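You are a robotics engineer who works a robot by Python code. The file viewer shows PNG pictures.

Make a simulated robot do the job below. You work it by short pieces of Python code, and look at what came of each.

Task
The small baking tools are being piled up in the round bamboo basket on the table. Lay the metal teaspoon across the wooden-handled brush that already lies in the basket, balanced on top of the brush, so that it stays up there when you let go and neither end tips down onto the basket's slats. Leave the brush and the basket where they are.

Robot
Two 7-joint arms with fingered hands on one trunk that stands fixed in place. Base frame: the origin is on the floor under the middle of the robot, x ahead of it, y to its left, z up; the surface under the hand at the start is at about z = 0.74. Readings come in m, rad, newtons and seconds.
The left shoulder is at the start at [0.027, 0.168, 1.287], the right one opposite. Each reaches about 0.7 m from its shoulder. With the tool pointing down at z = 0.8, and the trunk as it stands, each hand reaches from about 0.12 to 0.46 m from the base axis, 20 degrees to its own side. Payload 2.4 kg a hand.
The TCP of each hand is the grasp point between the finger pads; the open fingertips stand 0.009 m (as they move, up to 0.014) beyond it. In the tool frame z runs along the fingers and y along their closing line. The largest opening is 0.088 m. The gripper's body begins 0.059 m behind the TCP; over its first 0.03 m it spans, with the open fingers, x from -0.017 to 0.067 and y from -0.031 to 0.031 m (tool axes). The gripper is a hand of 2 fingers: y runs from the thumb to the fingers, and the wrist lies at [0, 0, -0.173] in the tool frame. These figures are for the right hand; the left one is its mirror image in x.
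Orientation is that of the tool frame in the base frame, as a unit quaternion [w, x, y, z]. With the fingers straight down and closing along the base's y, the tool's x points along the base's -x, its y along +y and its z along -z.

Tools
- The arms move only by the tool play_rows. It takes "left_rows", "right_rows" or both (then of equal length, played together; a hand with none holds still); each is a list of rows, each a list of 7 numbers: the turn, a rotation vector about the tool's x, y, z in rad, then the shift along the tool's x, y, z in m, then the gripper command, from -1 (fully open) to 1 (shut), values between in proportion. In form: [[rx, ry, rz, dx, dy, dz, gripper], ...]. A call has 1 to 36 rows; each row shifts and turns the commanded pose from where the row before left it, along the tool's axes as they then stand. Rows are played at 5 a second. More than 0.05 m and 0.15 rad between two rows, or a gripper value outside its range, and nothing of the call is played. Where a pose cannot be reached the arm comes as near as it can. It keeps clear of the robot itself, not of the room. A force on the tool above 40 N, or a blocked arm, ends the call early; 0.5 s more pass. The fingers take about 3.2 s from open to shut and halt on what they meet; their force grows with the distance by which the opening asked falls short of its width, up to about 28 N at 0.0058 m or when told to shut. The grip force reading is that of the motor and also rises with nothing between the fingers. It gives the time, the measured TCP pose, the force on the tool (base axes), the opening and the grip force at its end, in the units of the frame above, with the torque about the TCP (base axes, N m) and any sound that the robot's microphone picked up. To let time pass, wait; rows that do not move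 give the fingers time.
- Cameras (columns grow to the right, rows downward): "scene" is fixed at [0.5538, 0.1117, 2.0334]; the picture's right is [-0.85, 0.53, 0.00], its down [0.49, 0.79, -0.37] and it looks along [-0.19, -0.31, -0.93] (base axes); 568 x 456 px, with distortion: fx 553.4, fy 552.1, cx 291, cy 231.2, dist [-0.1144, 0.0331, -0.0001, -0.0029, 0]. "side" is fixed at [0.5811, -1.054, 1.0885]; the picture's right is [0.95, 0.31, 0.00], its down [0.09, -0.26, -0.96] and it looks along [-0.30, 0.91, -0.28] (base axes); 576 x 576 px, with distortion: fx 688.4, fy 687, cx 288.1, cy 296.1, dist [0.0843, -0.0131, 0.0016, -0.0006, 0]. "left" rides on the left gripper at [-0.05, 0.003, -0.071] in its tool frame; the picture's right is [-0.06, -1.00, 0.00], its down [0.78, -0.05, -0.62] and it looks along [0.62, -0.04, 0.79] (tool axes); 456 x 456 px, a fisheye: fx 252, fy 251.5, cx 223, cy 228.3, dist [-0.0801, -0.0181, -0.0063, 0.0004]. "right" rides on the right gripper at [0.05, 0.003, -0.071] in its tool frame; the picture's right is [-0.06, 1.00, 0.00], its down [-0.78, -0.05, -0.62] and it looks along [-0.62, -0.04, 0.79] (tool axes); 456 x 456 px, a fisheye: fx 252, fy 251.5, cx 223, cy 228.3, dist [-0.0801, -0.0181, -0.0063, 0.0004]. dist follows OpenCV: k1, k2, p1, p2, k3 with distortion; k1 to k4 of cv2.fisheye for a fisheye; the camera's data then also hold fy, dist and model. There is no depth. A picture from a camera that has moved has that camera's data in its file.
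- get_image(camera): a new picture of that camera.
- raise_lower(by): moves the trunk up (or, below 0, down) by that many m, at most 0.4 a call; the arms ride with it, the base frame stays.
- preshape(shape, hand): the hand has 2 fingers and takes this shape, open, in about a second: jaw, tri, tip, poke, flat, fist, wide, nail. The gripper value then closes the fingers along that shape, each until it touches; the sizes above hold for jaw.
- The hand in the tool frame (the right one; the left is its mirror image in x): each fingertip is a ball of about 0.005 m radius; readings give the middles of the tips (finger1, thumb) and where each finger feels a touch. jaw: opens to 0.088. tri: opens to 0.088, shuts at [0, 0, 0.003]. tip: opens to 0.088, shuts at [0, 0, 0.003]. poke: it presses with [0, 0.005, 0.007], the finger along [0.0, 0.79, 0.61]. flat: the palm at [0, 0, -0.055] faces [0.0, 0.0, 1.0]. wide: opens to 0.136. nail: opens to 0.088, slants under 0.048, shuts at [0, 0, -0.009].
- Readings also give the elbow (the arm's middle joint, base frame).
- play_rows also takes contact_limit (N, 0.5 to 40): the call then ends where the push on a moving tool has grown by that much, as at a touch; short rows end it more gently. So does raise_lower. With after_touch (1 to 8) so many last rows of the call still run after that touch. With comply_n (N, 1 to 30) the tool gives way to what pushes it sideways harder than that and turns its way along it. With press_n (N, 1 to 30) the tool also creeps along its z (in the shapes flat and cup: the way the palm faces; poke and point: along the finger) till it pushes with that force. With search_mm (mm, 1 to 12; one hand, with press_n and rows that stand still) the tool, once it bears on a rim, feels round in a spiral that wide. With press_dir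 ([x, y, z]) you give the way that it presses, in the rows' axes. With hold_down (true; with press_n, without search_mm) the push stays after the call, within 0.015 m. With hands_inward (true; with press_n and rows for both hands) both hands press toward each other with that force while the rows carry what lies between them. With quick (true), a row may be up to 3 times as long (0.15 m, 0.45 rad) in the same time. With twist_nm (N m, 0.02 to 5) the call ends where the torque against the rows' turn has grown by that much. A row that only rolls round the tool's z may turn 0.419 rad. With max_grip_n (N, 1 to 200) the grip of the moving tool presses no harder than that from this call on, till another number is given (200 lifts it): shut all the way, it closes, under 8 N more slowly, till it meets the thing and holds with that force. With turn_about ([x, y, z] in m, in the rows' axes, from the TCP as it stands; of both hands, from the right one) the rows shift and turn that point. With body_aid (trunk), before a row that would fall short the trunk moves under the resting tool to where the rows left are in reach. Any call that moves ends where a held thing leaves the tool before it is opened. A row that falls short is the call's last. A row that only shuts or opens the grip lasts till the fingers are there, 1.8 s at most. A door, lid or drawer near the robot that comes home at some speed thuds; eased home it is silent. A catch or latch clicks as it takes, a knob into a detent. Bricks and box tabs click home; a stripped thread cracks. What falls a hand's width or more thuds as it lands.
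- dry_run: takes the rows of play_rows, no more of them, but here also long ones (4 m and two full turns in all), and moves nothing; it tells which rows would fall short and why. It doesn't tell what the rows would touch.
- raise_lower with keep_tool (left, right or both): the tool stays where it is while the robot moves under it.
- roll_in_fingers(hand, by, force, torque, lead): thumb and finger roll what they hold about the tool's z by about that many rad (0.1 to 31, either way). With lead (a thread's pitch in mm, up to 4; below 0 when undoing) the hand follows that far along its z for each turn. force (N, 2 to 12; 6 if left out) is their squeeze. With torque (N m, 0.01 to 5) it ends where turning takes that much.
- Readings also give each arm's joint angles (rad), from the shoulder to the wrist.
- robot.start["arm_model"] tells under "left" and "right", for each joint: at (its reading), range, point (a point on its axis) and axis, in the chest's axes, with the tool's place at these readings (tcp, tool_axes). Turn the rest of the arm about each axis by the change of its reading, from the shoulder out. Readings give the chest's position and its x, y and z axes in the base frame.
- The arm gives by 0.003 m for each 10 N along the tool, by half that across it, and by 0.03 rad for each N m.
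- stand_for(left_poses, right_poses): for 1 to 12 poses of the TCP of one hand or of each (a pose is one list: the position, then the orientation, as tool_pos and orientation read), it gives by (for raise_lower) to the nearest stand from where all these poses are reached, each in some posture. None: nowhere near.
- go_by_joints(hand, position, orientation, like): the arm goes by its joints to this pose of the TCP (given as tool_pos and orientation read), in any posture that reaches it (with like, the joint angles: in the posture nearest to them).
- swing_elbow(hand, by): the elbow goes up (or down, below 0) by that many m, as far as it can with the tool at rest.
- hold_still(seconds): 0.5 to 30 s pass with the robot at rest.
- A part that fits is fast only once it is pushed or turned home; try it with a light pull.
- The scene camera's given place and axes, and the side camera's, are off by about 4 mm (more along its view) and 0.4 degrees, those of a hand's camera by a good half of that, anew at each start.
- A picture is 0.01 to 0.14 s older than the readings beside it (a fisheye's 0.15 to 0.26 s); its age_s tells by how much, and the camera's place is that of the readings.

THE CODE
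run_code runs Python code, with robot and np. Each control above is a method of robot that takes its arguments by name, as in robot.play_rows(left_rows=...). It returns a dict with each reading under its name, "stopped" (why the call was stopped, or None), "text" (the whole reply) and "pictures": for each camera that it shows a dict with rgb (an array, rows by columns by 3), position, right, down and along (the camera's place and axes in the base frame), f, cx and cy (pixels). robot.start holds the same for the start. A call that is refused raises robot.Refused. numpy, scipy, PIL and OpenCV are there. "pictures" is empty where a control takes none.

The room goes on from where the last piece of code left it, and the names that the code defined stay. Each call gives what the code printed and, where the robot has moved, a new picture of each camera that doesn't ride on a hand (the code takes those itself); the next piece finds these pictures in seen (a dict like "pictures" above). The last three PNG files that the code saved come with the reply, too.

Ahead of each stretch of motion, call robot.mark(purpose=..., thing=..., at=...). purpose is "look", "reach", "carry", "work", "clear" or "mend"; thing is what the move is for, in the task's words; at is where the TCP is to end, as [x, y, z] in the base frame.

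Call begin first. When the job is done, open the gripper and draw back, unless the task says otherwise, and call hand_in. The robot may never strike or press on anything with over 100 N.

Request:
begin()

```text
The code runs in /workdir/runs/start0.
time_s: 0.0
left_tool_pos: [0.3533, -0.0526, 1.0905]
left_orientation: [0.0, 0.0, 1.0, 0.001]
left_contact_force: [0.6, 0.3, -0.5]
left_torque: [0.03, 0.0, 0.0]
left_gripper_width: 0.0878
left_grip_force: 0.0
left_shape: jaw
left_fingertips: [[-0.0003, 0.0494, 0.0028], [-0.0002, -0.0504, 0.0036]]
left_joint angles: [1.332, 0.173, -1.337, 1.658, -1.822, 1.773, -0.143]
left_elbow: [0.2884, 0.1897, 1.2221]
right_tool_pos: [0.206, -0.2243, 1.0054]
right_orientation: [-0.001, 0.0, 1.0, 0.0]
right_contact_force: [0.5, 0.5, 0.8]
right_torque: [0.02, 0.0, 0.0]
right_gripper_width: 0.0877
right_grip_force: 0.2
right_shape: jaw
right_fingertips: [[-0.0003, 0.0492, 0.0041], [0.0002, -0.0493, 0.0029]]
right_joint angles: [0.045, 1.29, -0.48, 2.519, 1.038, -1.548, -0.546]
right_elbow: [0.0542, -0.4217, 1.199]
trunk travel left (down, up): [-0.515, 0.334]
chest position: [0.01, -0.0015, 1.2872]
chest axes: [[0.9996, 0.0002, -0.0288], [-0.0002, 1.0, 0.0014], [0.0288, -0.0014, 0.9996]]
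at 0 s; pictures: scene, side
```

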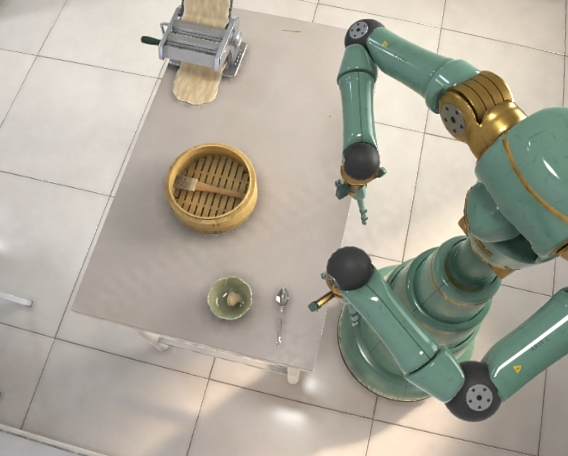

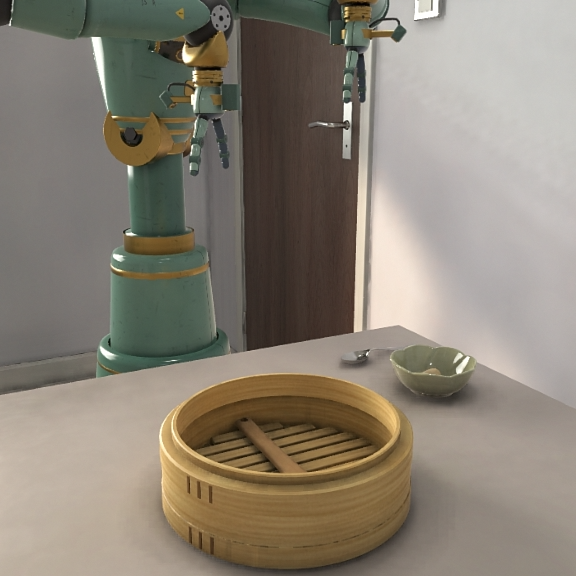

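```python
import cv2, json
from PIL import Image
from scipy.spatial.transform import Rotation as R
S=robot.start
print(S.keys())
for k,p in S['pictures'].items():
    print(k,{a:(b if a!='rgb' else b.shape) for a,b in p.items()})
print(S['arm_model'])
def crop(p,x0,y0,x1,y1,s,name):
    im=p['rgb'][y0:y1,x0:x1]
    im=cv2.resize(im,None,fx=s,fy=s,interpolation=cv2.INTER_CUBIC)
    Image.fromarray(im).save(name)
sc=S['pictures']['scene']; sd=S['pictures']['side']
crop(sc,150,130,280,250,7,'a.png')
crop(sc,200,260,330,370,7,'b.png')
crop(sd,150,320,490,576,3,'c.png')
```

```text
dict_keys(['stopped', 'text', 'time_s', 'left_tool_pos', 'left_orientation', 'left_contact_force', 'left_torque', 'left_gripper_width', 'left_grip_force', 'left_shape', 'left_fingertips', 'left_joint angles', 'left_elbow', 'right_tool_pos', 'right_orientation', 'right_contact_force', 'right_torque', 'right_gripper_width', 'right_grip_force', 'right_shape', 'right_fingertips', 'right_joint angles', 'right_elbow', 'trunk travel left (down, up)', 'chest position', 'chest axes', 'pictures', 'arm_model'])
scene {'position': array([0.5538, 0.1117, 2.0334]), 'right': array([-0.8495,  0.5276,  0.    ]), 'down': array([ 0.4907,  0.7901, -0.3674]), 'along': array([-0.1938, -0.3121, -0.9301]), 'f': 553.4, 'cx': 291.0, 'cy': 231.2, 'fy': 552.1, 'dist': array([-1.144e-01,  3.310e-02, -1.000e-04, -2.900e-03,  0.000e+00]), 'model': 'radial', 'age_s': 0.106, 'rgb': (456, 568, 3)}
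right {'position': array([ 0.1543, -0.2227,  1.0774]), 'right': array([0.061 , 0.9982, 0.001 ]), 'down': array([ 0.786 , -0.0487,  0.6163]), 'along': array([ 0.6152, -0.0368, -0.7875]), 'f': 252.0, 'cx': 223.0, 'cy': 228.3, 'fy': 251.5, 'dist': array([-0.0801, -0.0181, -0.0063,  0.0004]), 'model': 'fisheye', 'age_s': 0.175, 'rgb': (456, 456, 3)}
left {'position': array([ 0.4046, -0.0496,  1.1622]), 'right': array([ 6.260e-02, -9.981e-01, -6.000e-04]), 'down': array([-0.7834, -0.0496,  0.6194]), 'along': array([-0.6183, -0.0384, -0.785 ]), 'f': 252.0, 'cx': 223.0, 'cy': 228.3, 'fy': 251.5, 'dist': array([-0.0801, -0.0181, -0.0063,  0.0004]), 'model': 'fisheye', 'age_s': 0.2, 'rgb': (456, 456, 3)}
side {'position': array([ 0.5811, -1.054 ,  1.0885]), 'right': array([0.9504, 0.3111, 0.    ]), 'down': array([ 0.0861, -0.263 , -0.961 ]), 'along': array([-0.299 ,  0.9133, -0.2767]), 'f': 688.4, 'cx': 288.1, 'cy': 296.1, 'fy': 687.0, 'dist': array([ 0.0843, -0.0131,  0.0016, -0.0006,  0.    ]), 'model': 'radial', 'age_s': 0.108, 'rgb': (576, 576, 3)}
{'left': {'at': [1.33186, 0.17331, -1.33675, 1.65824, -1.82177, 1.77343, -0.14242], 'range': [[-1.15192, 2.96706], [-0.40143, 2.56563], [-2.56563, 2.56563], [0.03491, 2.51327], [-2.86234, 2.86234], [-2.00713, 2.00713], [-3.00197, 3.00197]], 'point': [[0.0166, 0.1056, 0.0002], [0.0166, 0.1696, 0.0001], [0.0943, 0.1836, -0.0186], [0.2815, 0.1899, -0.0572], [0.3188, 0.1148, -0.0465], [0.3414, -0.0497, -0.0114], [0.3431, -0.0498, -0.0663]], 'axis': [[0.0, -1.0, 0.0014], [0.2341, 0.0014, 0.9722], [-0.9577, -0.1721, 0.2308], [-0.1888, -0.2298, -0.9547], [-0.1329, 0.9693, -0.207], [0.9894, 0.1421, 0.0303], [-0.0309, 0.0017, 0.9995]], 'slides': [False, False, False, False, False, False, False], 'tcp': [0.3467, -0.05, -0.1844], 'tool_axes':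 [[-0.9995, -0.0002, -0.0309], [-0.0002, 1.0, -0.0017], [0.0309, -0.0017, -0.9995]]}, 'right': {'at': [0.04625, 1.2891, -0.47944, 2.51764, 1.03777, -1.54863, -0.54699], 'range': [[-1.15192, 2.96706], [-0.40143, 2.56563], [-2.56563, 2.56563], [0.03491, 2.51327], [-2.86234, 2.86234], [-2.00713, 2.00713], [-3.00197, 3.00197]], 'point': [[0.0166, -0.1019, 0.0005], [0.0166, -0.166, 0.0006], [0.0177, -0.244, -0.0219], [0.0452, -0.4223, -0.0851], [0.1071, -0.3667, -0.0992], [0.1953, -0.2216, -0.1007], [0.1969, -0.2218, -0.1557]], 'axis': [[0.0, -1.0, 0.0014], [-0.9988, 0.0, -0.0489], [0.0136, -0.961, -0.2763], [0.4191, -0.2454, 0.8741], [0.5194, 0.8545, -0.0091], [0.8543, -0.5191, 0.026], [0.029, -0.0023, -0.9996]], 'slides': [False, False, False, False, False, False, False], 'tcp': [0.2003, -0.222, -0.2737], 'tool_axes': [[-0.9996, -0.0012, -0.029], [-0.0011, 1.0, -0.0023], [0.029, -0.0023, -0.9996]]}}
at 0 s; pictures: a.png, b.png, c.png
```

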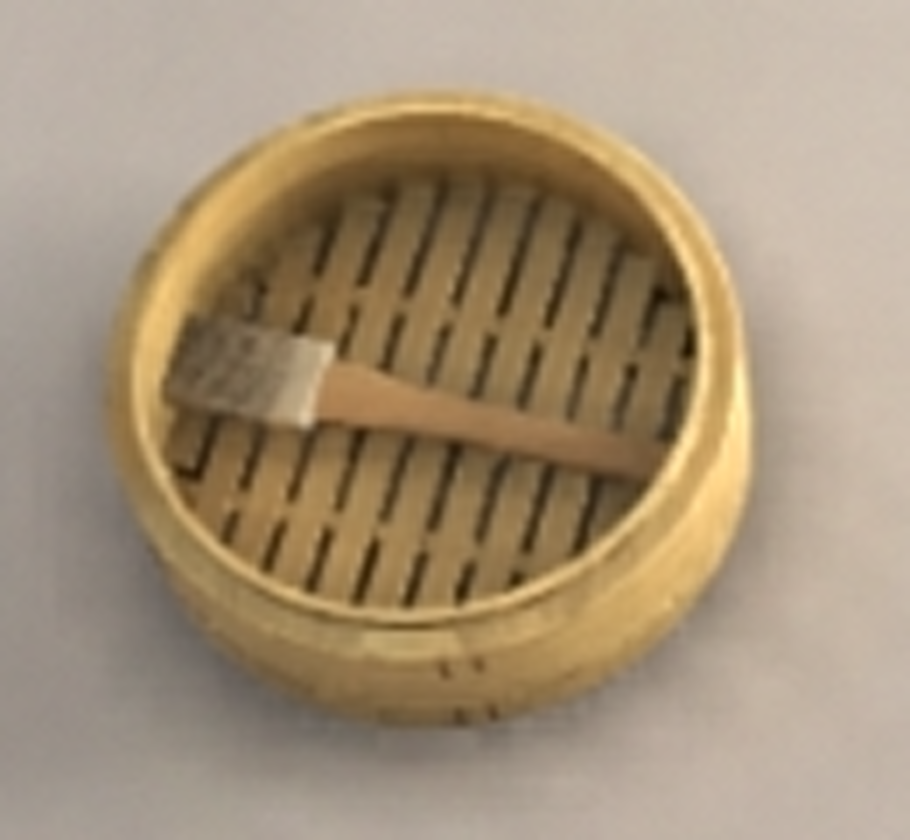

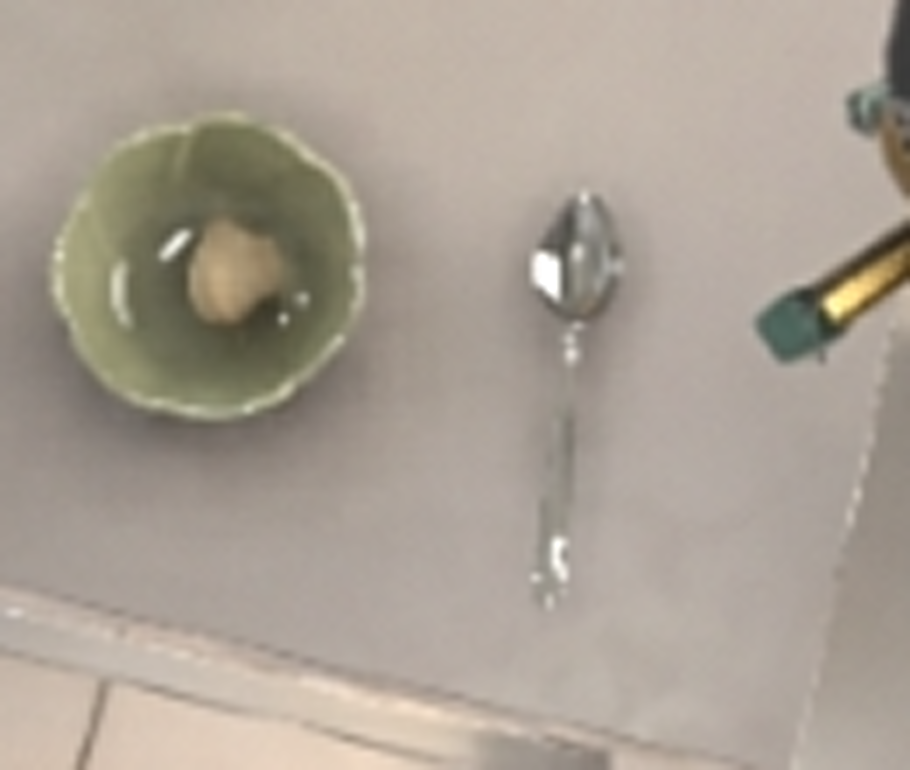

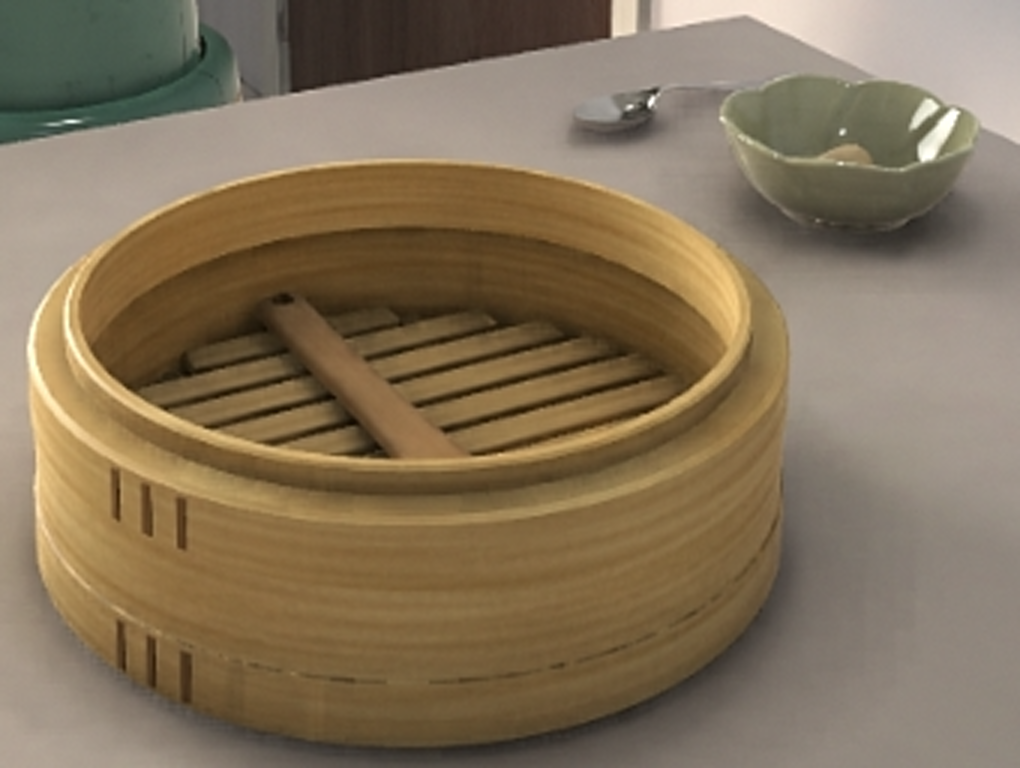

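```python
def K(p): return np.array([[p['f'],0,p['cx']],[0,p['fy'],p['cy']],[0,0,1.]])
def Rc(p): return np.array([p['right'],p['down'],p['along']])
def ray(p,u,v):
    pt=np.array([[[u,v]]],float)
    if p['model']=='fisheye': n=cv2.fisheye.undistortPoints(pt,K(p),np.array(p['dist'],float))[0,0]
    else: n=cv2.undistortPointsIter(pt,K(p),np.array(p['dist'],float),None,None,(3,100,1e-9))[0,0]
    d=Rc(p).T@np.array([n[0],n[1],1]); return d/np.linalg.norm(d)
def onz(p,u,v,z):
    d=ray(p,u,v); o=np.array(p['position']); return o+d*(z-o[2])/d[2]
def proj(p,X):
    X=np.atleast_2d(np.array(X,float)); c=(X-p['position'])@Rc(p).T
    if p['model']=='fisheye': r=cv2.fisheye.projectPoints(c.reshape(-1,1,3),np.zeros(3),np.zeros(3),K(p),np.array(p['dist'],float))[0]
    else: r=cv2.projectPoints(c.reshape(-1,1,3),np.zeros(3),np.zeros(3),K(p),np.array(p['dist'],float))[0]
    return r.reshape(-1,2)
def tri(obs):
    A=np.zeros((3,3));b=np.zeros(3)
    for p,u,v in obs:
        d=ray(p,u,v);M=np.eye(3)-np.outer(d,d);A+=M;b+=M@p['position']
    X=np.linalg.solve(A,b)
    return X,[np.round(proj(p,X)[0]-[u,v],1) for p,u,v in obs]
np.set_printoptions(precision=4,suppress=True)
L0=S['pictures']['left'];R0=S['pictures']['right']
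crop(L0,0,0,456,456,2,'a.png');crop(R0,0,0,456,456,2,'b.png')
crop(sd,330,330,430,380,10,'c.png')
print('spoon tip',onz(sc,283.3,287.3,.745),'end',onz(sc,278,346.5,.745))
print(tri([(sc,283.3,287.3),(sd,342,359)]))
print('corner',tri([(sc,311.5,372),(sd,398,325.5)]))
print('brush',onz(sc,174,181.5,.77),onz(sc,245,195,.77), onz(sd,243,418,.77))
```

```text
spoon tip [ 0.3779 -0.2067  0.745 ] end [ 0.4631 -0.0913  0.745 ]
(array([ 0.3791, -0.2053,  0.7499]), [array([-0.2,  0.2]), array([-0.4, -0.1])])
corner (array([ 0.4249, -0.0015,  0.737 ]), [array([ 1. , -0.8]), array([1.8, 0.3])])
brush [ 0.4723 -0.5864  0.77  ] [ 0.3372 -0.457   0.77  ] [ 0.3345 -0.4502  0.77  ]
at 0 s; pictures: a.png, b.png, c.png
```

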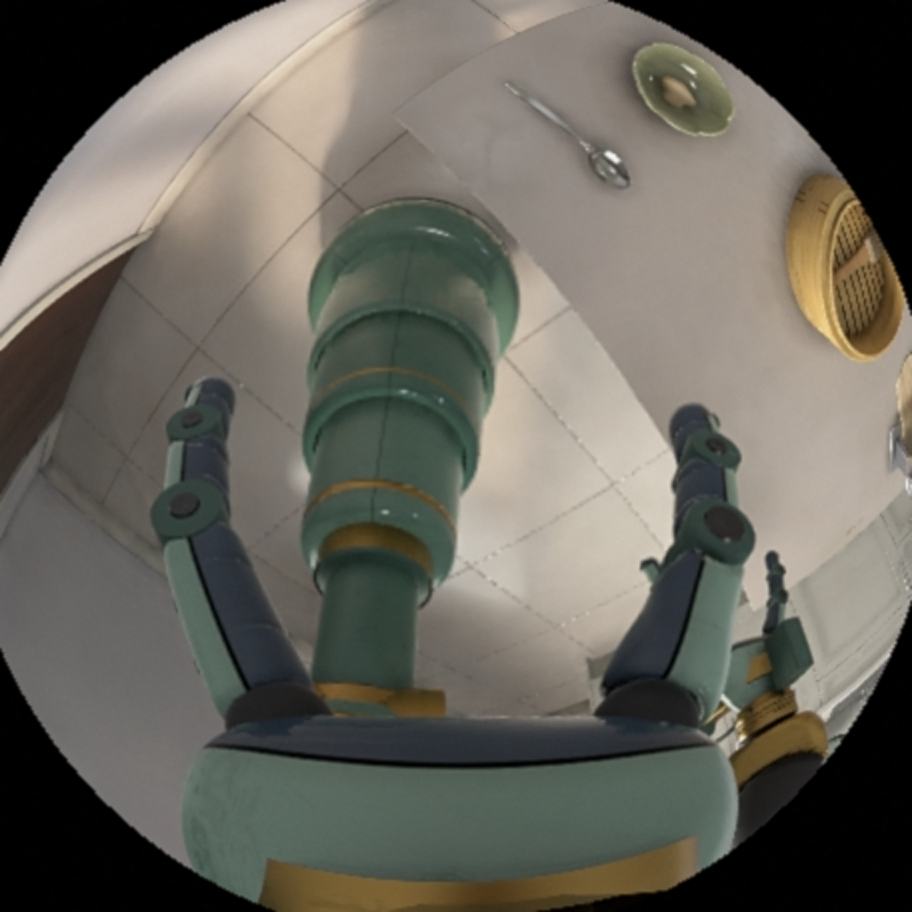

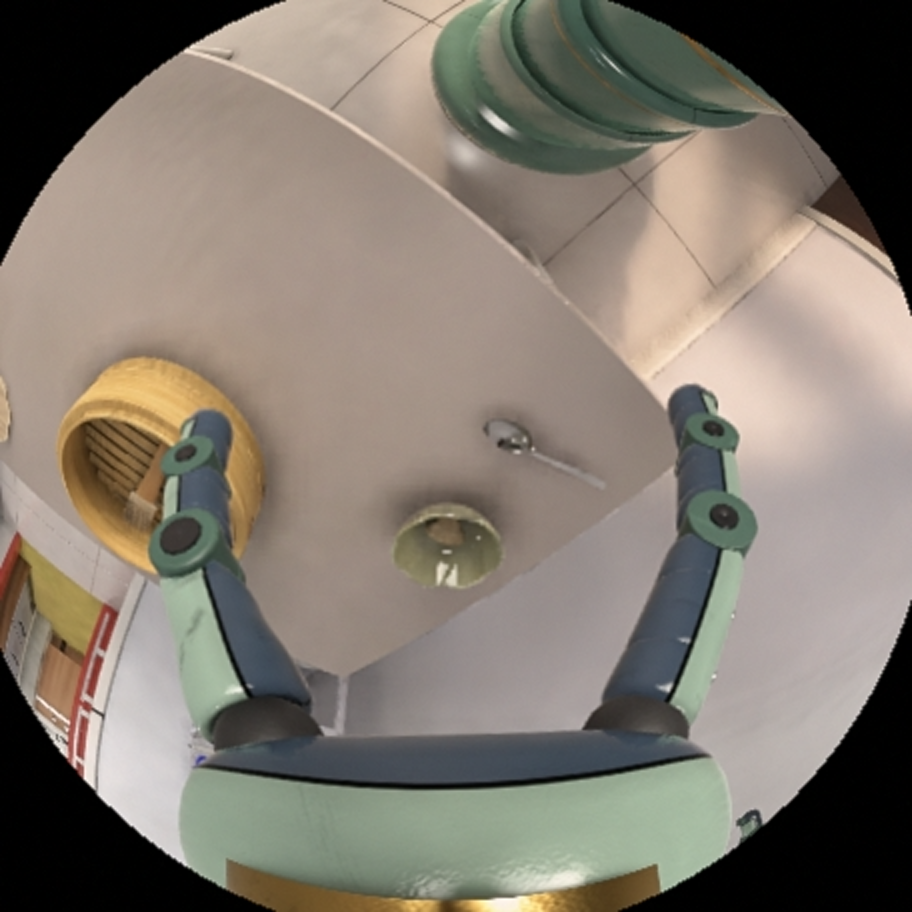

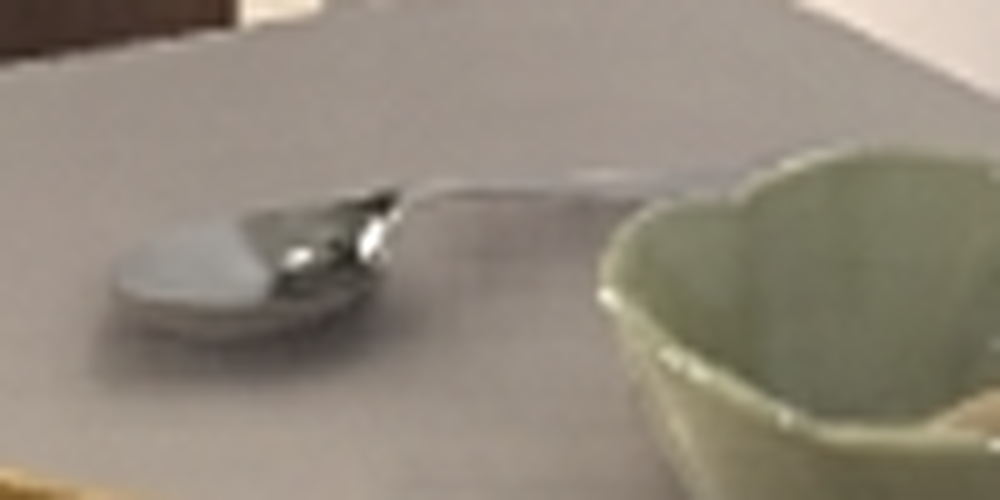

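```python
def gcrop(p,x0,y0,x1,y1,s,name=None,step=10,pts=None,gain=1):
    im=p['rgb'][y0:y1,x0:x1].astype(float)
    im=np.clip(im*gain,0,255).astype(np.uint8)
    im=cv2.resize(im,None,fx=s,fy=s,interpolation=cv2.INTER_CUBIC).copy()
    for x in range((x0//step+1)*step,x1,step):
        X=int((x-x0+.5)*s);cv2.line(im,(X,0),(X,8),(255,0,0),1);cv2.putText(im,str(x),(X-12,20),0,.4,(255,0,0),1)
    for y in range((y0//step+1)*step,y1,step):
        Y=int((y-y0+.5)*s);cv2.line(im,(0,Y),(8,Y),(255,0,0),1);cv2.putText(im,str(y),(10,Y+4),0,.4,(255,0,0),1)
    if pts is not None:
        for u,v in pts: cv2.circle(im,(int((u-x0+.5)*s),int((v-y0+.5)*s)),2,(255,0,255),-1)
    if name: Image.fromarray(im).save(name)
    return im
gcrop(L0,240,30,330,105,11,'a.png')
gcrop(R0,230,195,320,260,11,'b.png')
gcrop(sd,220,400,330,490,9,'c.png',gain=1.5)
```

```text
at 0 s; pictures: a.png, b.png, c.png
```

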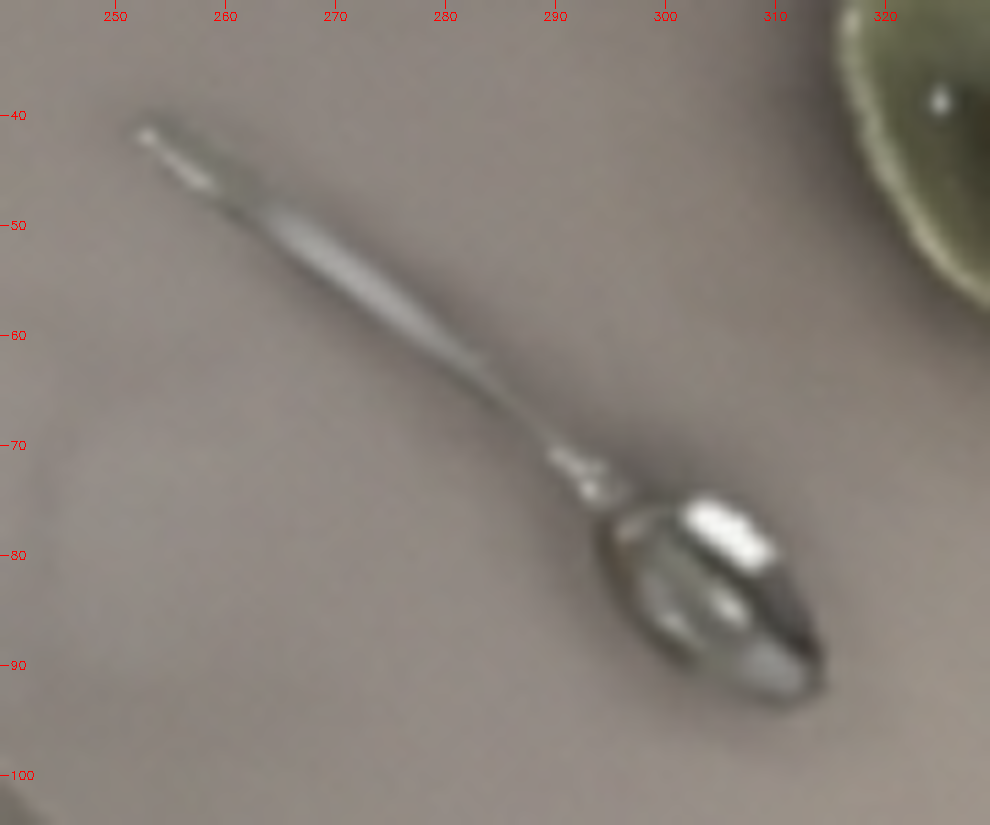

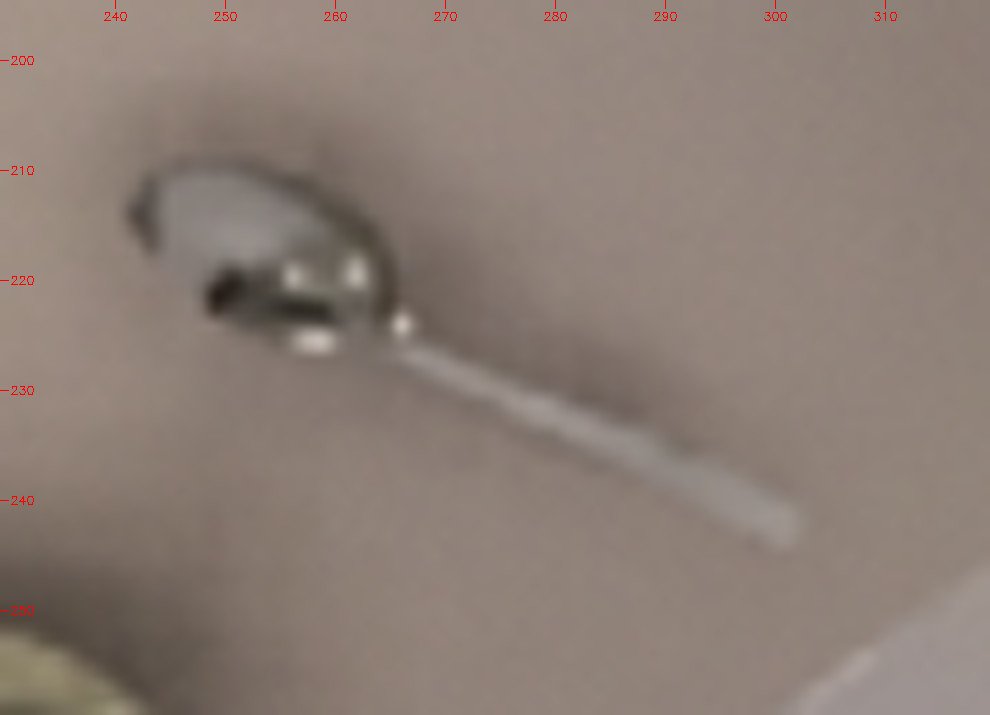

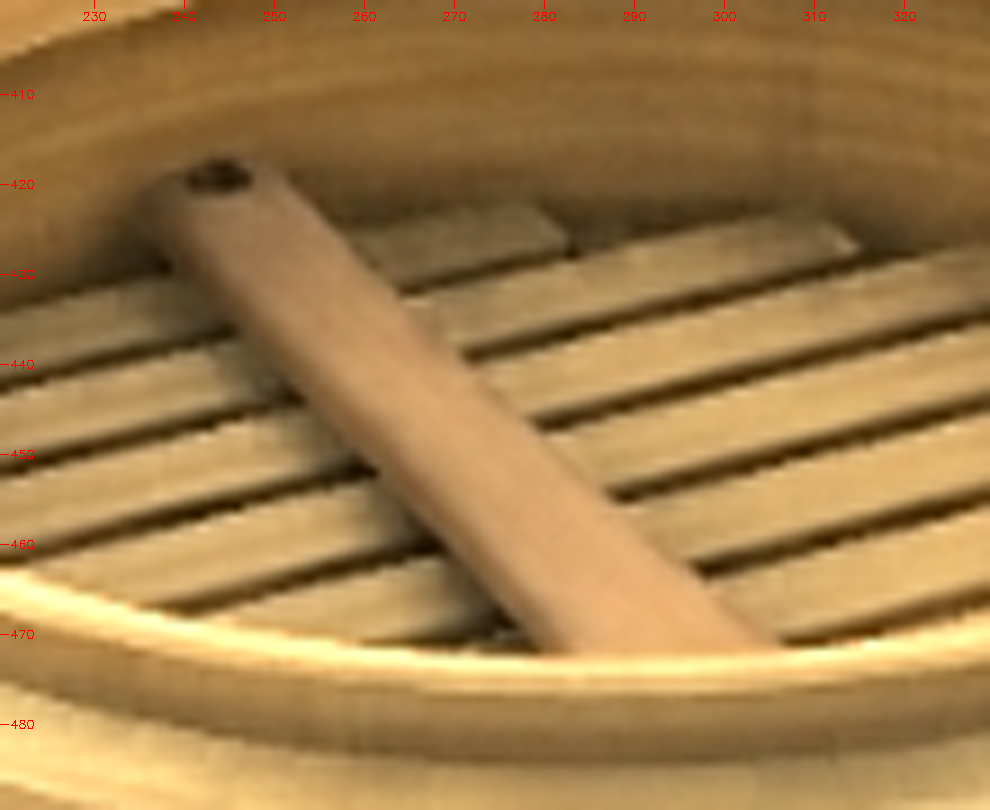

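```python
print('tip',tri([(sc,283.3,287.3),(sd,341,358),(L0,313,92.5),(R0,241.5,212.5)]))
print('end',tri([(sc,278,346.5),(L0,252.5,40.5),(R0,302,243.3)]))
print('neck',tri([(sc,281.3,308.5),(sd,369.5,349.5),(L0,294,74.5),(R0,265,225.5)]))
from scipy.optimize import least_squares
# rim top (inner lip)
rs=[(150+x/7-.5,130+y/7-.5) for x,y in [(440,104),(134,385),(706,350),(400,618),(215,195),(620,170),(640,517),(215,550)]]
rd=[(150+x/3-.5,320+y/3-.5) for x,y in [(410,162),(72,325),(747,315),(410,464),(200,211),(600,189),(200,430),(620,435)]]
def res(q):
    return [np.linalg.norm(onz(p,u,v,q[2])[:2]-q[:2])-q[3] for p,l in ((sc,rs),(sd,rd)) for u,v in l]
r=least_squares(res,[.4,-.5,.82,.1]);print(r.x,np.round(r.fun,4));rim=r.x
gcrop(sc,165,160,255,215,11,'a.png')
gcrop(L0,385,75,456,190,8,'b.png',gain=1.3)
gcrop(R0,20,170,140,295,8,'c.png',gain=1.3)
```

```text
tip (array([ 0.3795, -0.2051,  0.7505]), [array([-0.3,  0.3]), array([0.9, 0.5]), array([1.1, 1.3]), array([ 1.1, -0.2])])
end (array([ 0.463 , -0.093 ,  0.7395]), [array([-0.3, -0.2]), array([-0.4,  0. ]), array([ 0.1, -0. ])])
neck (array([ 0.4087, -0.1654,  0.7511]), [array([-0. , -1.1]), array([-0.2,  1.1]), array([ 0.2, -0.4]), array([1.8, 0.4])])
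[ 0.4018 -0.5181  0.813   0.0996] [ 0.005  -0.0008  0.0035 -0.0011  0.0015  0.0044  0.0023 -0.0021  0.001
 -0.0018  0.0016 -0.0021 -0.0103  0.0015 -0.0035  0.0009]
at 0 s; pictures: a.png, b.png, c.png
```

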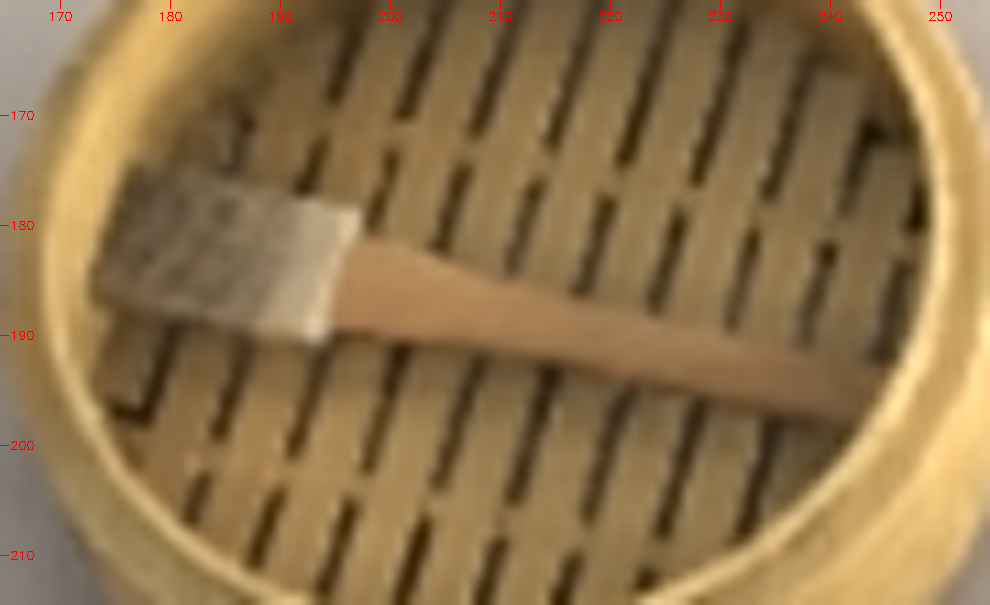

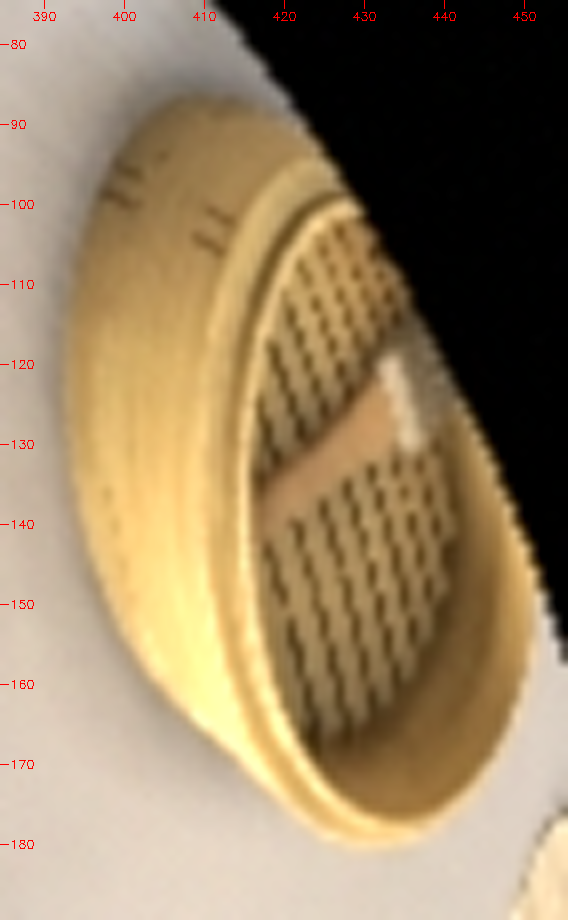

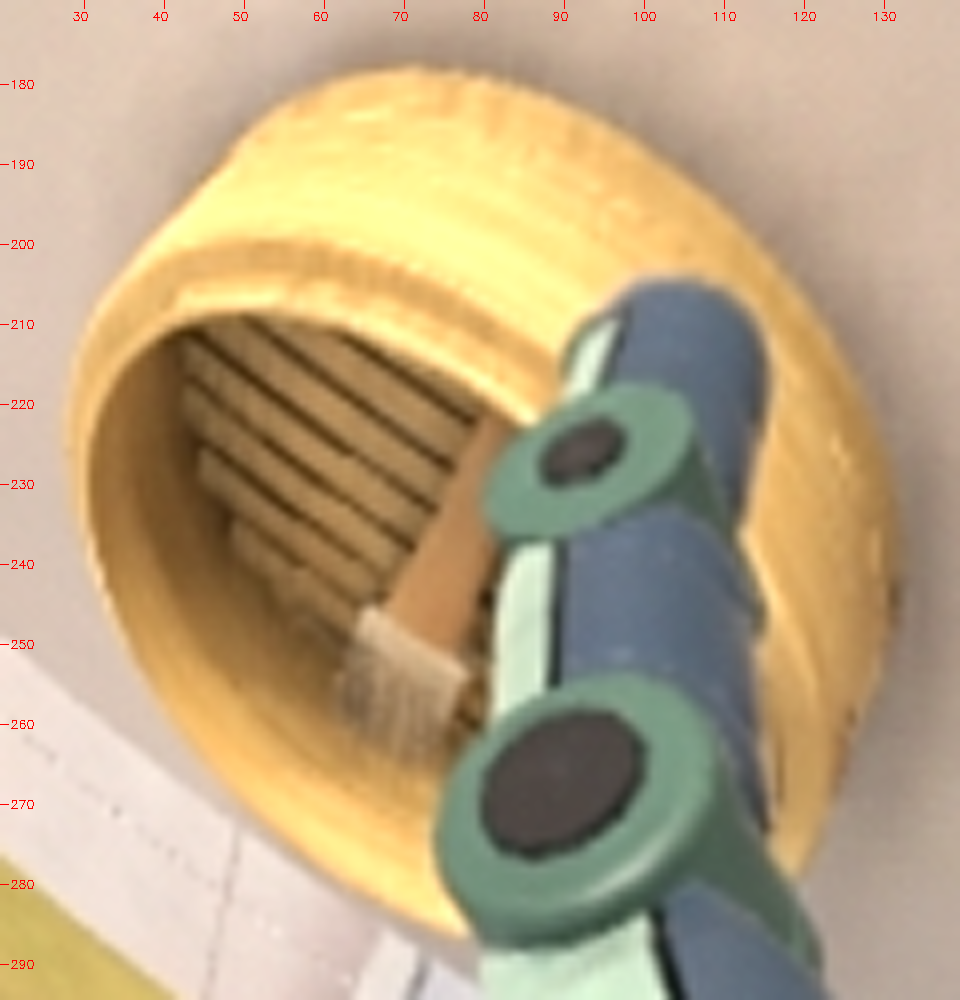

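```python
print('c1',tri([(sc,197.2,178.6),(L0,437,131),(R0,65.5,245)]))
print('c2',tri([(sc,194,190.5),(L0,432.5,118.8),(R0,78.5,252.5)]))
for z in (.765,.77,.775,.78):
    print(z,[onz(sc,u,v,z)[:2] for u,v in [(195.5,185),(210,188),(225,191.3),(242,195)]], [onz(sd,u,v,z)[:2] for u,v in [(243.7,419),(270,447),(293,470)]])
def Rdown(xdir):
    x=np.array([xdir[0],xdir[1],0.]);x/=np.linalg.norm(x);z=np.array([0,0,-1.]);return np.column_stack([x,np.cross(z,x),z])
def quat(M):
    q=R.from_matrix(M).as_quat();return [q[3],q[0],q[1],q[2]]
def mat(q): return R.from_quat([q[1],q[2],q[3],q[0]]).as_matrix()
tip=np.array([.3795,-.2051]);end=np.array([.463,-.093]);ds=(end-tip)/np.linalg.norm(end-tip);print(ds,np.linalg.norm(end-tip),np.degrees(np.arctan2(ds[1],ds[0])))
g=tip+ds*.065
for sg in (1,-1):
  for sp in (1,-1):
    P=[list(np.r_[g,.745])+quat(Rdown(sg*ds)),[.41,-.525,.78]+quat(Rdown(sp*np.array([.69,.72]))),[.41,-.525,.87]+quat(Rdown(sp*np.array([.69,.72])))]
    print(sg,sp,robot.stand_for(right_poses=[[float(a) for a in p] for p in P])['text'])
```

```text
c1 (array([ 0.4215, -0.5618,  0.7685]), [array([-1.1,  1. ]), array([-0.6,  1.1]), array([-0.9,  1. ])])
c2 (array([ 0.445 , -0.5374,  0.7653]), [array([-1.4,  1.3]), array([-0.4,  1.5]), array([-0.7,  0.9])])
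0.765 [array([ 0.4297, -0.5508]), array([ 0.4022, -0.5236]), array([ 0.3743, -0.4952]), array([ 0.3427, -0.4633])] [array([ 0.3321, -0.4427]), array([ 0.3784, -0.4906]), array([ 0.4122, -0.524 ])]
0.77 [array([ 0.4301, -0.5482]), array([ 0.4028, -0.5211]), array([ 0.375 , -0.4928]), array([ 0.3436, -0.461 ])] [array([ 0.336 , -0.4521]), array([ 0.3815, -0.4993]), array([ 0.4149, -0.5321])]
0.775 [array([ 0.4306, -0.5456]), array([ 0.4034, -0.5186]), array([ 0.3757, -0.4904]), array([ 0.3444, -0.4587])] [array([ 0.3398, -0.4616]), array([ 0.3846, -0.508 ]), array([ 0.4175, -0.5403])]
0.78 [array([ 0.4311, -0.543 ]), array([ 0.404 , -0.5161]), array([ 0.3764, -0.488 ]), array([ 0.3452, -0.4565])] [array([ 0.3437, -0.471 ]), array([ 0.3878, -0.5167]), array([ 0.4201, -0.5485])]
[0.5974 0.802 ] 0.13978075690165653 53.31865553366587
1 1 by: None
1 -1 by: None
-1 1 by: None
-1 -1 by: None
at 0 s; pictures: scene, side
```

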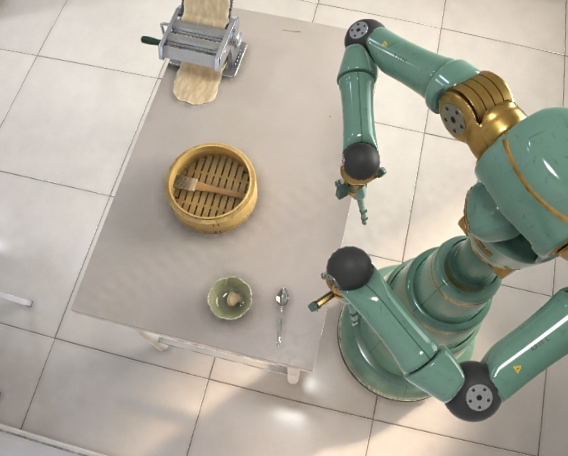

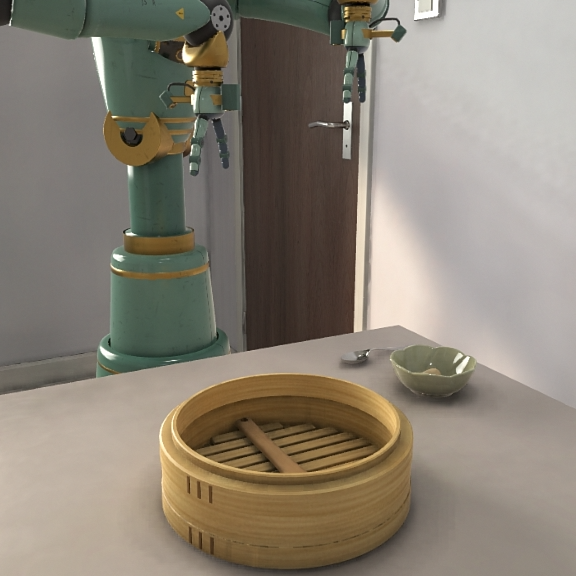

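```python
def fl(p): return [float(a) for a in p]
def sf(P): return robot.stand_for(right_poses=[fl(p) for p in P])
for sg in (1,-1):
    print('grasp',sg,sf([list(np.r_[g,.745])+quat(Rdown(sg*ds))])['text'])
    for pos in ([.41,-.525,.78],[.41,-.525,.85],[.39,-.505,.78],[.38,-.495,.78]):
        print('place',sg,pos,sf([pos+quat(Rdown(sg*np.array([.69,.72])))])['text'])
am=S['arm_model']['right']
pts=np.array(am['point']);print([np.linalg.norm(pts[i]-pts[j]) for i,j in ((1,3),(3,5),(1,5))])
```

```text
grasp 1 by: -0.2
place 1 [0.41, -0.525, 0.78] by: -0.4
place 1 [0.41, -0.525, 0.85] by: None
place 1 [0.39, -0.505, 0.78] by: -0.4
place 1 [0.38, -0.495, 0.78] by: -0.4
grasp -1 by: -0.2
place -1 [0.41, -0.525, 0.78] by: -0.4
place -1 [0.41, -0.525, 0.85] by: None
place -1 [0.39, -0.505, 0.78] by: -0.4
place -1 [0.38, -0.495, 0.78] by: -0.4
[np.float64(0.2717575021963515), np.float64(0.2511052767267148), np.float64(0.21280681380068636)]
at 0 s; pictures: scene, side
```

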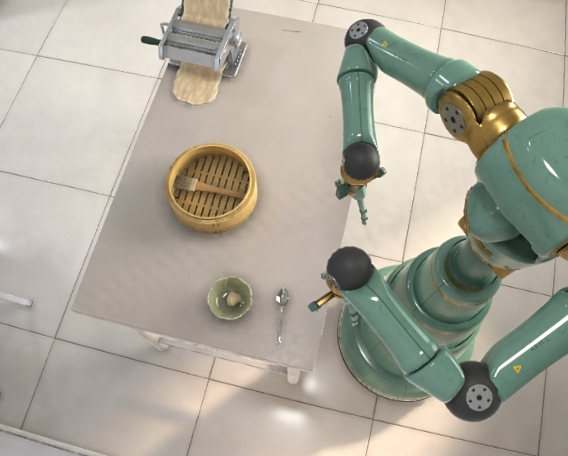

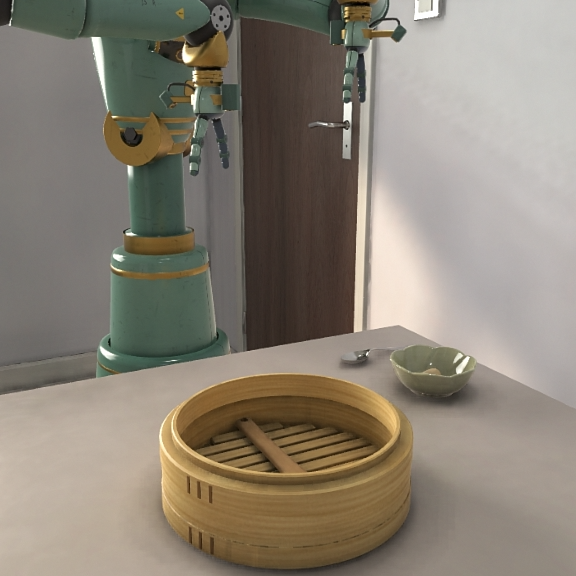

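```python
print('table',[onz(sc,u,v,.738)[:2] for u,v in [(311.5,372),(350,205),(73,311),(345,28)]])
db=np.array([.707,-.707,0]);dc=np.array([.707,.707,0])
def lean(M,deg): # fingers point outward along the brush, wrist toward the shoulder
    return R.from_rotvec(-dc*np.radians(deg)).as_matrix()@M
print(lean(Rdown(-dc),10)[:,2])
for a in (0,5,10,15):
    for pos in ([.415,-.535],[.40,-.52],[.385,-.505]):
        print(a,pos,[sf([pos+[z]+quat(lean(Rdown(-dc),a))])['by'] for z in (.77,.80,.83,.86)])
for z in (.74,.78,.82,.86,.9):print(z,sf([list(np.r_[g,z])+quat(Rdown(-ds))])['by'])
```

```text
table [array([ 0.4279, -0.0011]), array([ 0.1167, -0.3046]), array([ 0.8414, -0.4241]), array([-0.2016, -0.7959])]
[ 0.1228 -0.1228 -0.9848]
0 [0.415, -0.535] [None, None, None, None]
0 [0.4, -0.52] [-0.4, -0.4, -0.3, -0.3]
0 [0.385, -0.505] [-0.4, -0.4, -0.3, -0.3]
5 [0.415, -0.535] [-0.4, -0.4, -0.3, -0.3]
5 [0.4, -0.52] [-0.4, -0.4, -0.3, -0.3]
5 [0.385, -0.505] [-0.4, -0.4, -0.3, -0.3]
10 [0.415, -0.535] [-0.4, -0.4, -0.3, -0.3]
10 [0.4, -0.52] [-0.4, -0.4, -0.3, -0.3]
10 [0.385, -0.505] [-0.4, -0.4, -0.3, -0.3]
15 [0.415, -0.535] [-0.4, -0.4, -0.3, -0.3]
15 [0.4, -0.52] [-0.4, -0.4, -0.3, -0.3]
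15 [0.385, -0.505] [-0.4, -0.3, -0.3, -0.3]
0.74 -0.2
0.78 -0.2
0.82 -0.2
0.86 -0.1
0.9 -0.1
at 0 s; pictures: scene, side
```

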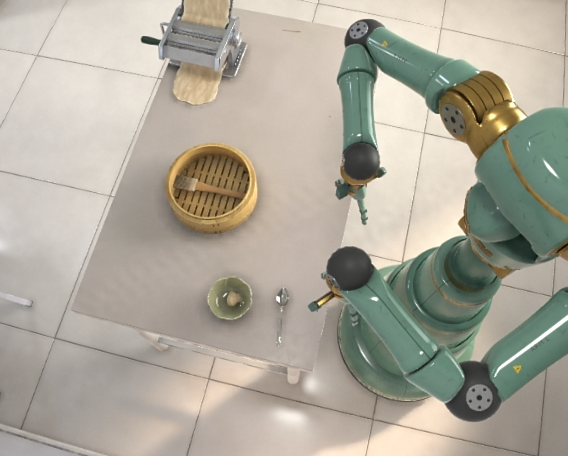

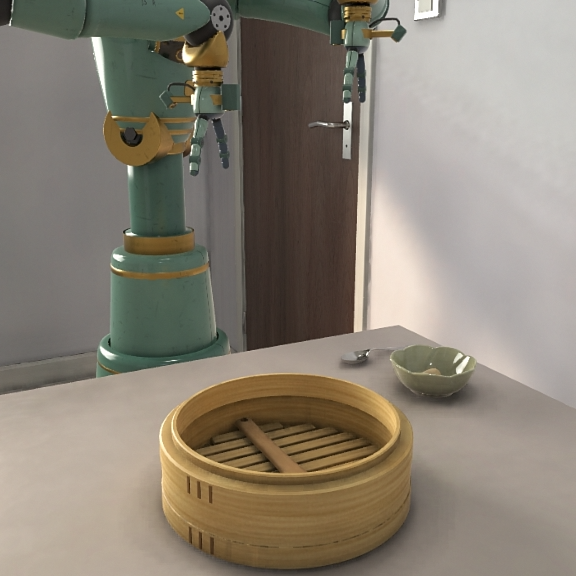

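```python
from scipy.spatial.transform import Slerp
st=S
def pose(h,s=None):
    s=s or st
    return np.array(s[h+'_tool_pos']),mat(s[h+'_orientation'])
def rows_from(p0,M0,poses,grips):
    rows=[];p,M=p0,M0
    for (p1,M1),gr in zip(poses,grips):
        rows.append(fl(list(R.from_matrix(M.T@M1).as_rotvec())+list(M.T@(p1-p))+[gr]));p,M=p1,M1
    return rows
def ease(n):
    t=np.arange(1,n+1)/n;return t*t*(3-2*t)
def line(h,p1,M1,n,g0,g1=None):
    p0,M0=pose(h);g1=g0 if g1 is None else g1
    sl=Slerp([0,1],R.from_matrix([M0,M1]));ts=np.clip(ease(n),0,1)
    return rows_from(p0,M0,[(p0+(np.array(p1)-p0)*t,sl(t).as_matrix()) for t in ts],[g0+(g1-g0)*min(1,(i+1)/max(1,n-2)) for i in range(n)])
def yaw(d): return Rdown([np.cos(np.radians(d)),np.sin(np.radians(d))])
rr=line('right',[.38,-.15,1.02],yaw(185),10,-1)
lr=line('left',[.32,.13,1.0905],pose('left')[1],10,-1)
print(robot.dry_run(left_rows=lr,right_rows=rr)['text'])
```

```text
every row is in reach
left fingertips at the last pose, as now bent (base frame): [[0.32, 0.18, 1.089], [0.32, 0.081, 1.089]]
right fingertips at the last pose, as now bent (base frame): [[0.373, -0.1, 1.017], [0.382, -0.198, 1.018]]
at 0 s; pictures: scene, side
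```

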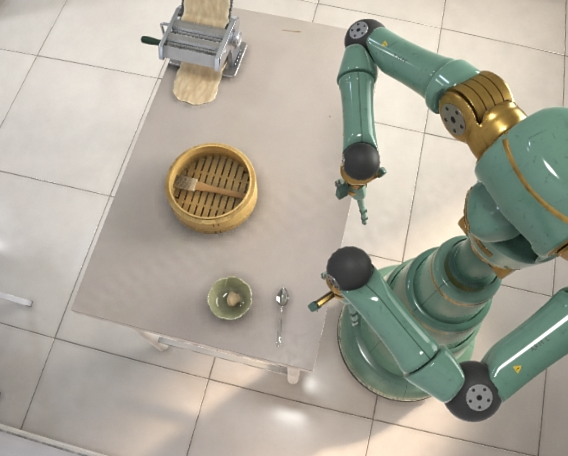

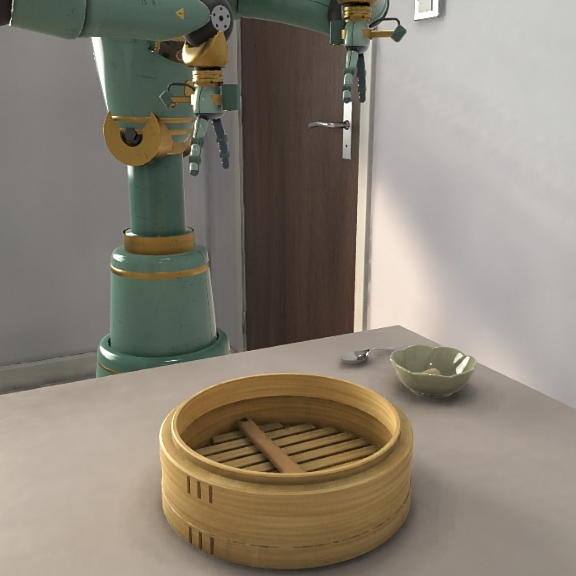

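```python
p0,M0=pose('right',S)
camT=M0.T@(R0['position']-p0); camR=Rc(R0)@M0
def vcam(p,M):
    c=dict(R0);c['position']=np.array(p)+M@camT;A=camR@M.T;c['right'],c['down'],c['along']=A;return c
SP=[np.r_[tip,.75],[.4087,-.1654,.751],np.r_[end,.74]]
for p,y in (([.38,-.15,.80],185),([.375,-.135,.80],205),([.385,-.135,.80],205),([.385,-.135,.81],215)):
    c=vcam(p,yaw(y));print(p,y,c['position'],proj(c,SP).round())
```

```text
[0.38, -0.15, 0.8] 185 [ 0.3282 -0.1529  0.8719] [[126. 163.]
 [198. 208.]
 [295. 261.]]
[0.375, -0.135, 0.8] 205 [ 0.3273 -0.1555  0.8719] [[103. 134.]
 [155. 197.]
 [233. 274.]]
[0.385, -0.135, 0.8] 205 [ 0.3373 -0.1555  0.8719] [[106. 118.]
 [159. 183.]
 [239. 266.]]
[0.385, -0.135, 0.81] 215 [ 0.3416 -0.1634  0.8819] [[122.  95.]
 [159. 165.]
 [219. 257.]]
at 0 s; pictures: none, as the robot has not moved
```

```python
rr=line('right',[.385,-.148,1.02],yaw(200),10,-1)
lr=line('left',[.32,.13,1.0905],pose('left')[1],10,-1)
robot.mark(purpose='reach',thing='metal teaspoon',at=[.385,-.148,.80])
st=robot.play_rows(left_rows=lr,right_rows=rr);print(st['text'])
if not st['stopped']:
    st=robot.raise_lower(by=-0.22);print(st['text'])
R1=robot.get_image(camera='right')['pictures']['right'];st1=st
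gcrop(R1,0,0,456,456,2,'a.png',step=50)
```

```text
time_s: 3.2
left_tool_pos: [0.3185, 0.13, 1.0905]
left_orientation: [-0.001, 0.0, 1.0, 0.001]
left_contact_force: [-0.3, -0.7, 0.5]
left_torque: [0.0, -0.02, -0.02]
left_gripper_width: 0.0878
left_grip_force: 0.0
left_shape: jaw
left_fingertips: [[-0.0003, 0.0494, 0.0028], [-0.0002, -0.0504, 0.0036]]
left_joint angles: [1.299, 0.871, -1.311, 2.169, -1.716, 1.702, -0.307]
left_elbow: [0.2123, 0.3584, 1.235]
right_tool_pos: [0.3825, -0.1476, 1.0219]
right_orientation: [0.0, -0.173, 0.985, 0.0]
right_contact_force: [0.2, 0.0, 0.9]
right_torque: [0.01, -0.01, 0.01]
right_gripper_width: 0.0877
right_grip_force: 0.1
right_shape: jaw
right_fingertips: [[-0.0003, 0.0492, 0.0041], [-0.0002, -0.0505, 0.0028]]
right_joint angles: [0.867, 0.684, -0.923, 1.812, 1.059, -1.806, -1.038]
right_elbow: [0.2027, -0.3214, 1.149]
left joints allow a turn about the tool's z of: [2.618, -3.316]
right joints allow a turn about the tool's z of: [4.189, -2.094]
trunk travel left (down, up): [-0.515, 0.334]
chest position: [0.0107, 0.0002, 1.2859]
chest axes: [[0.9996, 0.0, -0.0293], [0.0, 1.0, 0.0], [0.0293, 0.0, 0.9996]]
time_s: 6.4
left_tool_pos: [0.3201, 0.1311, 0.8719]
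left_orientation: [0.0, 0.0, 1.0, 0.001]
left_contact_force: [-1.2, 0.5, -0.5]
left_torque: [0.0, 0.0, 0.0]
left_gripper_width: 0.0878
left_grip_force: 0.1
left_shape: jaw
left_fingertips: [[-0.0003, 0.0494, 0.0028], [-0.0002, -0.0504, 0.0036]]
left_joint angles: [1.208, 0.862, -1.096, 2.271, -1.751, 1.84, -0.262]
left_elbow: [0.2274, 0.3563, 0.9834]
right_tool_pos: [0.3816, -0.1478, 0.8036]
right_orientation: [0.001, -0.173, 0.985, 0.0]
right_contact_force: [0.5, 0.4, -0.6]
right_torque: [0.02, 0.02, -0.01]
right_gripper_width: 0.0877
right_grip_force: 0.1
right_shape: jaw
right_fingertips: [[-0.0003, 0.0492, 0.0041], [-0.0002, -0.0505, 0.0028]]
right_joint angles: [0.916, 0.731, -0.906, 1.936, 1.073, -1.827, -0.972]
right_elbow: [0.2158, -0.3341, 0.9276]
trunk travel left (down, up): [-0.295, 0.554]
chest position: [0.0326, 0.0011, 1.0663]
chest axes: [[0.9927, 0.0, -0.121], [0.0, 1.0, 0.0], [0.121, 0.0, 0.9927]]
at 6 s; pictures: scene, side, a.png
```

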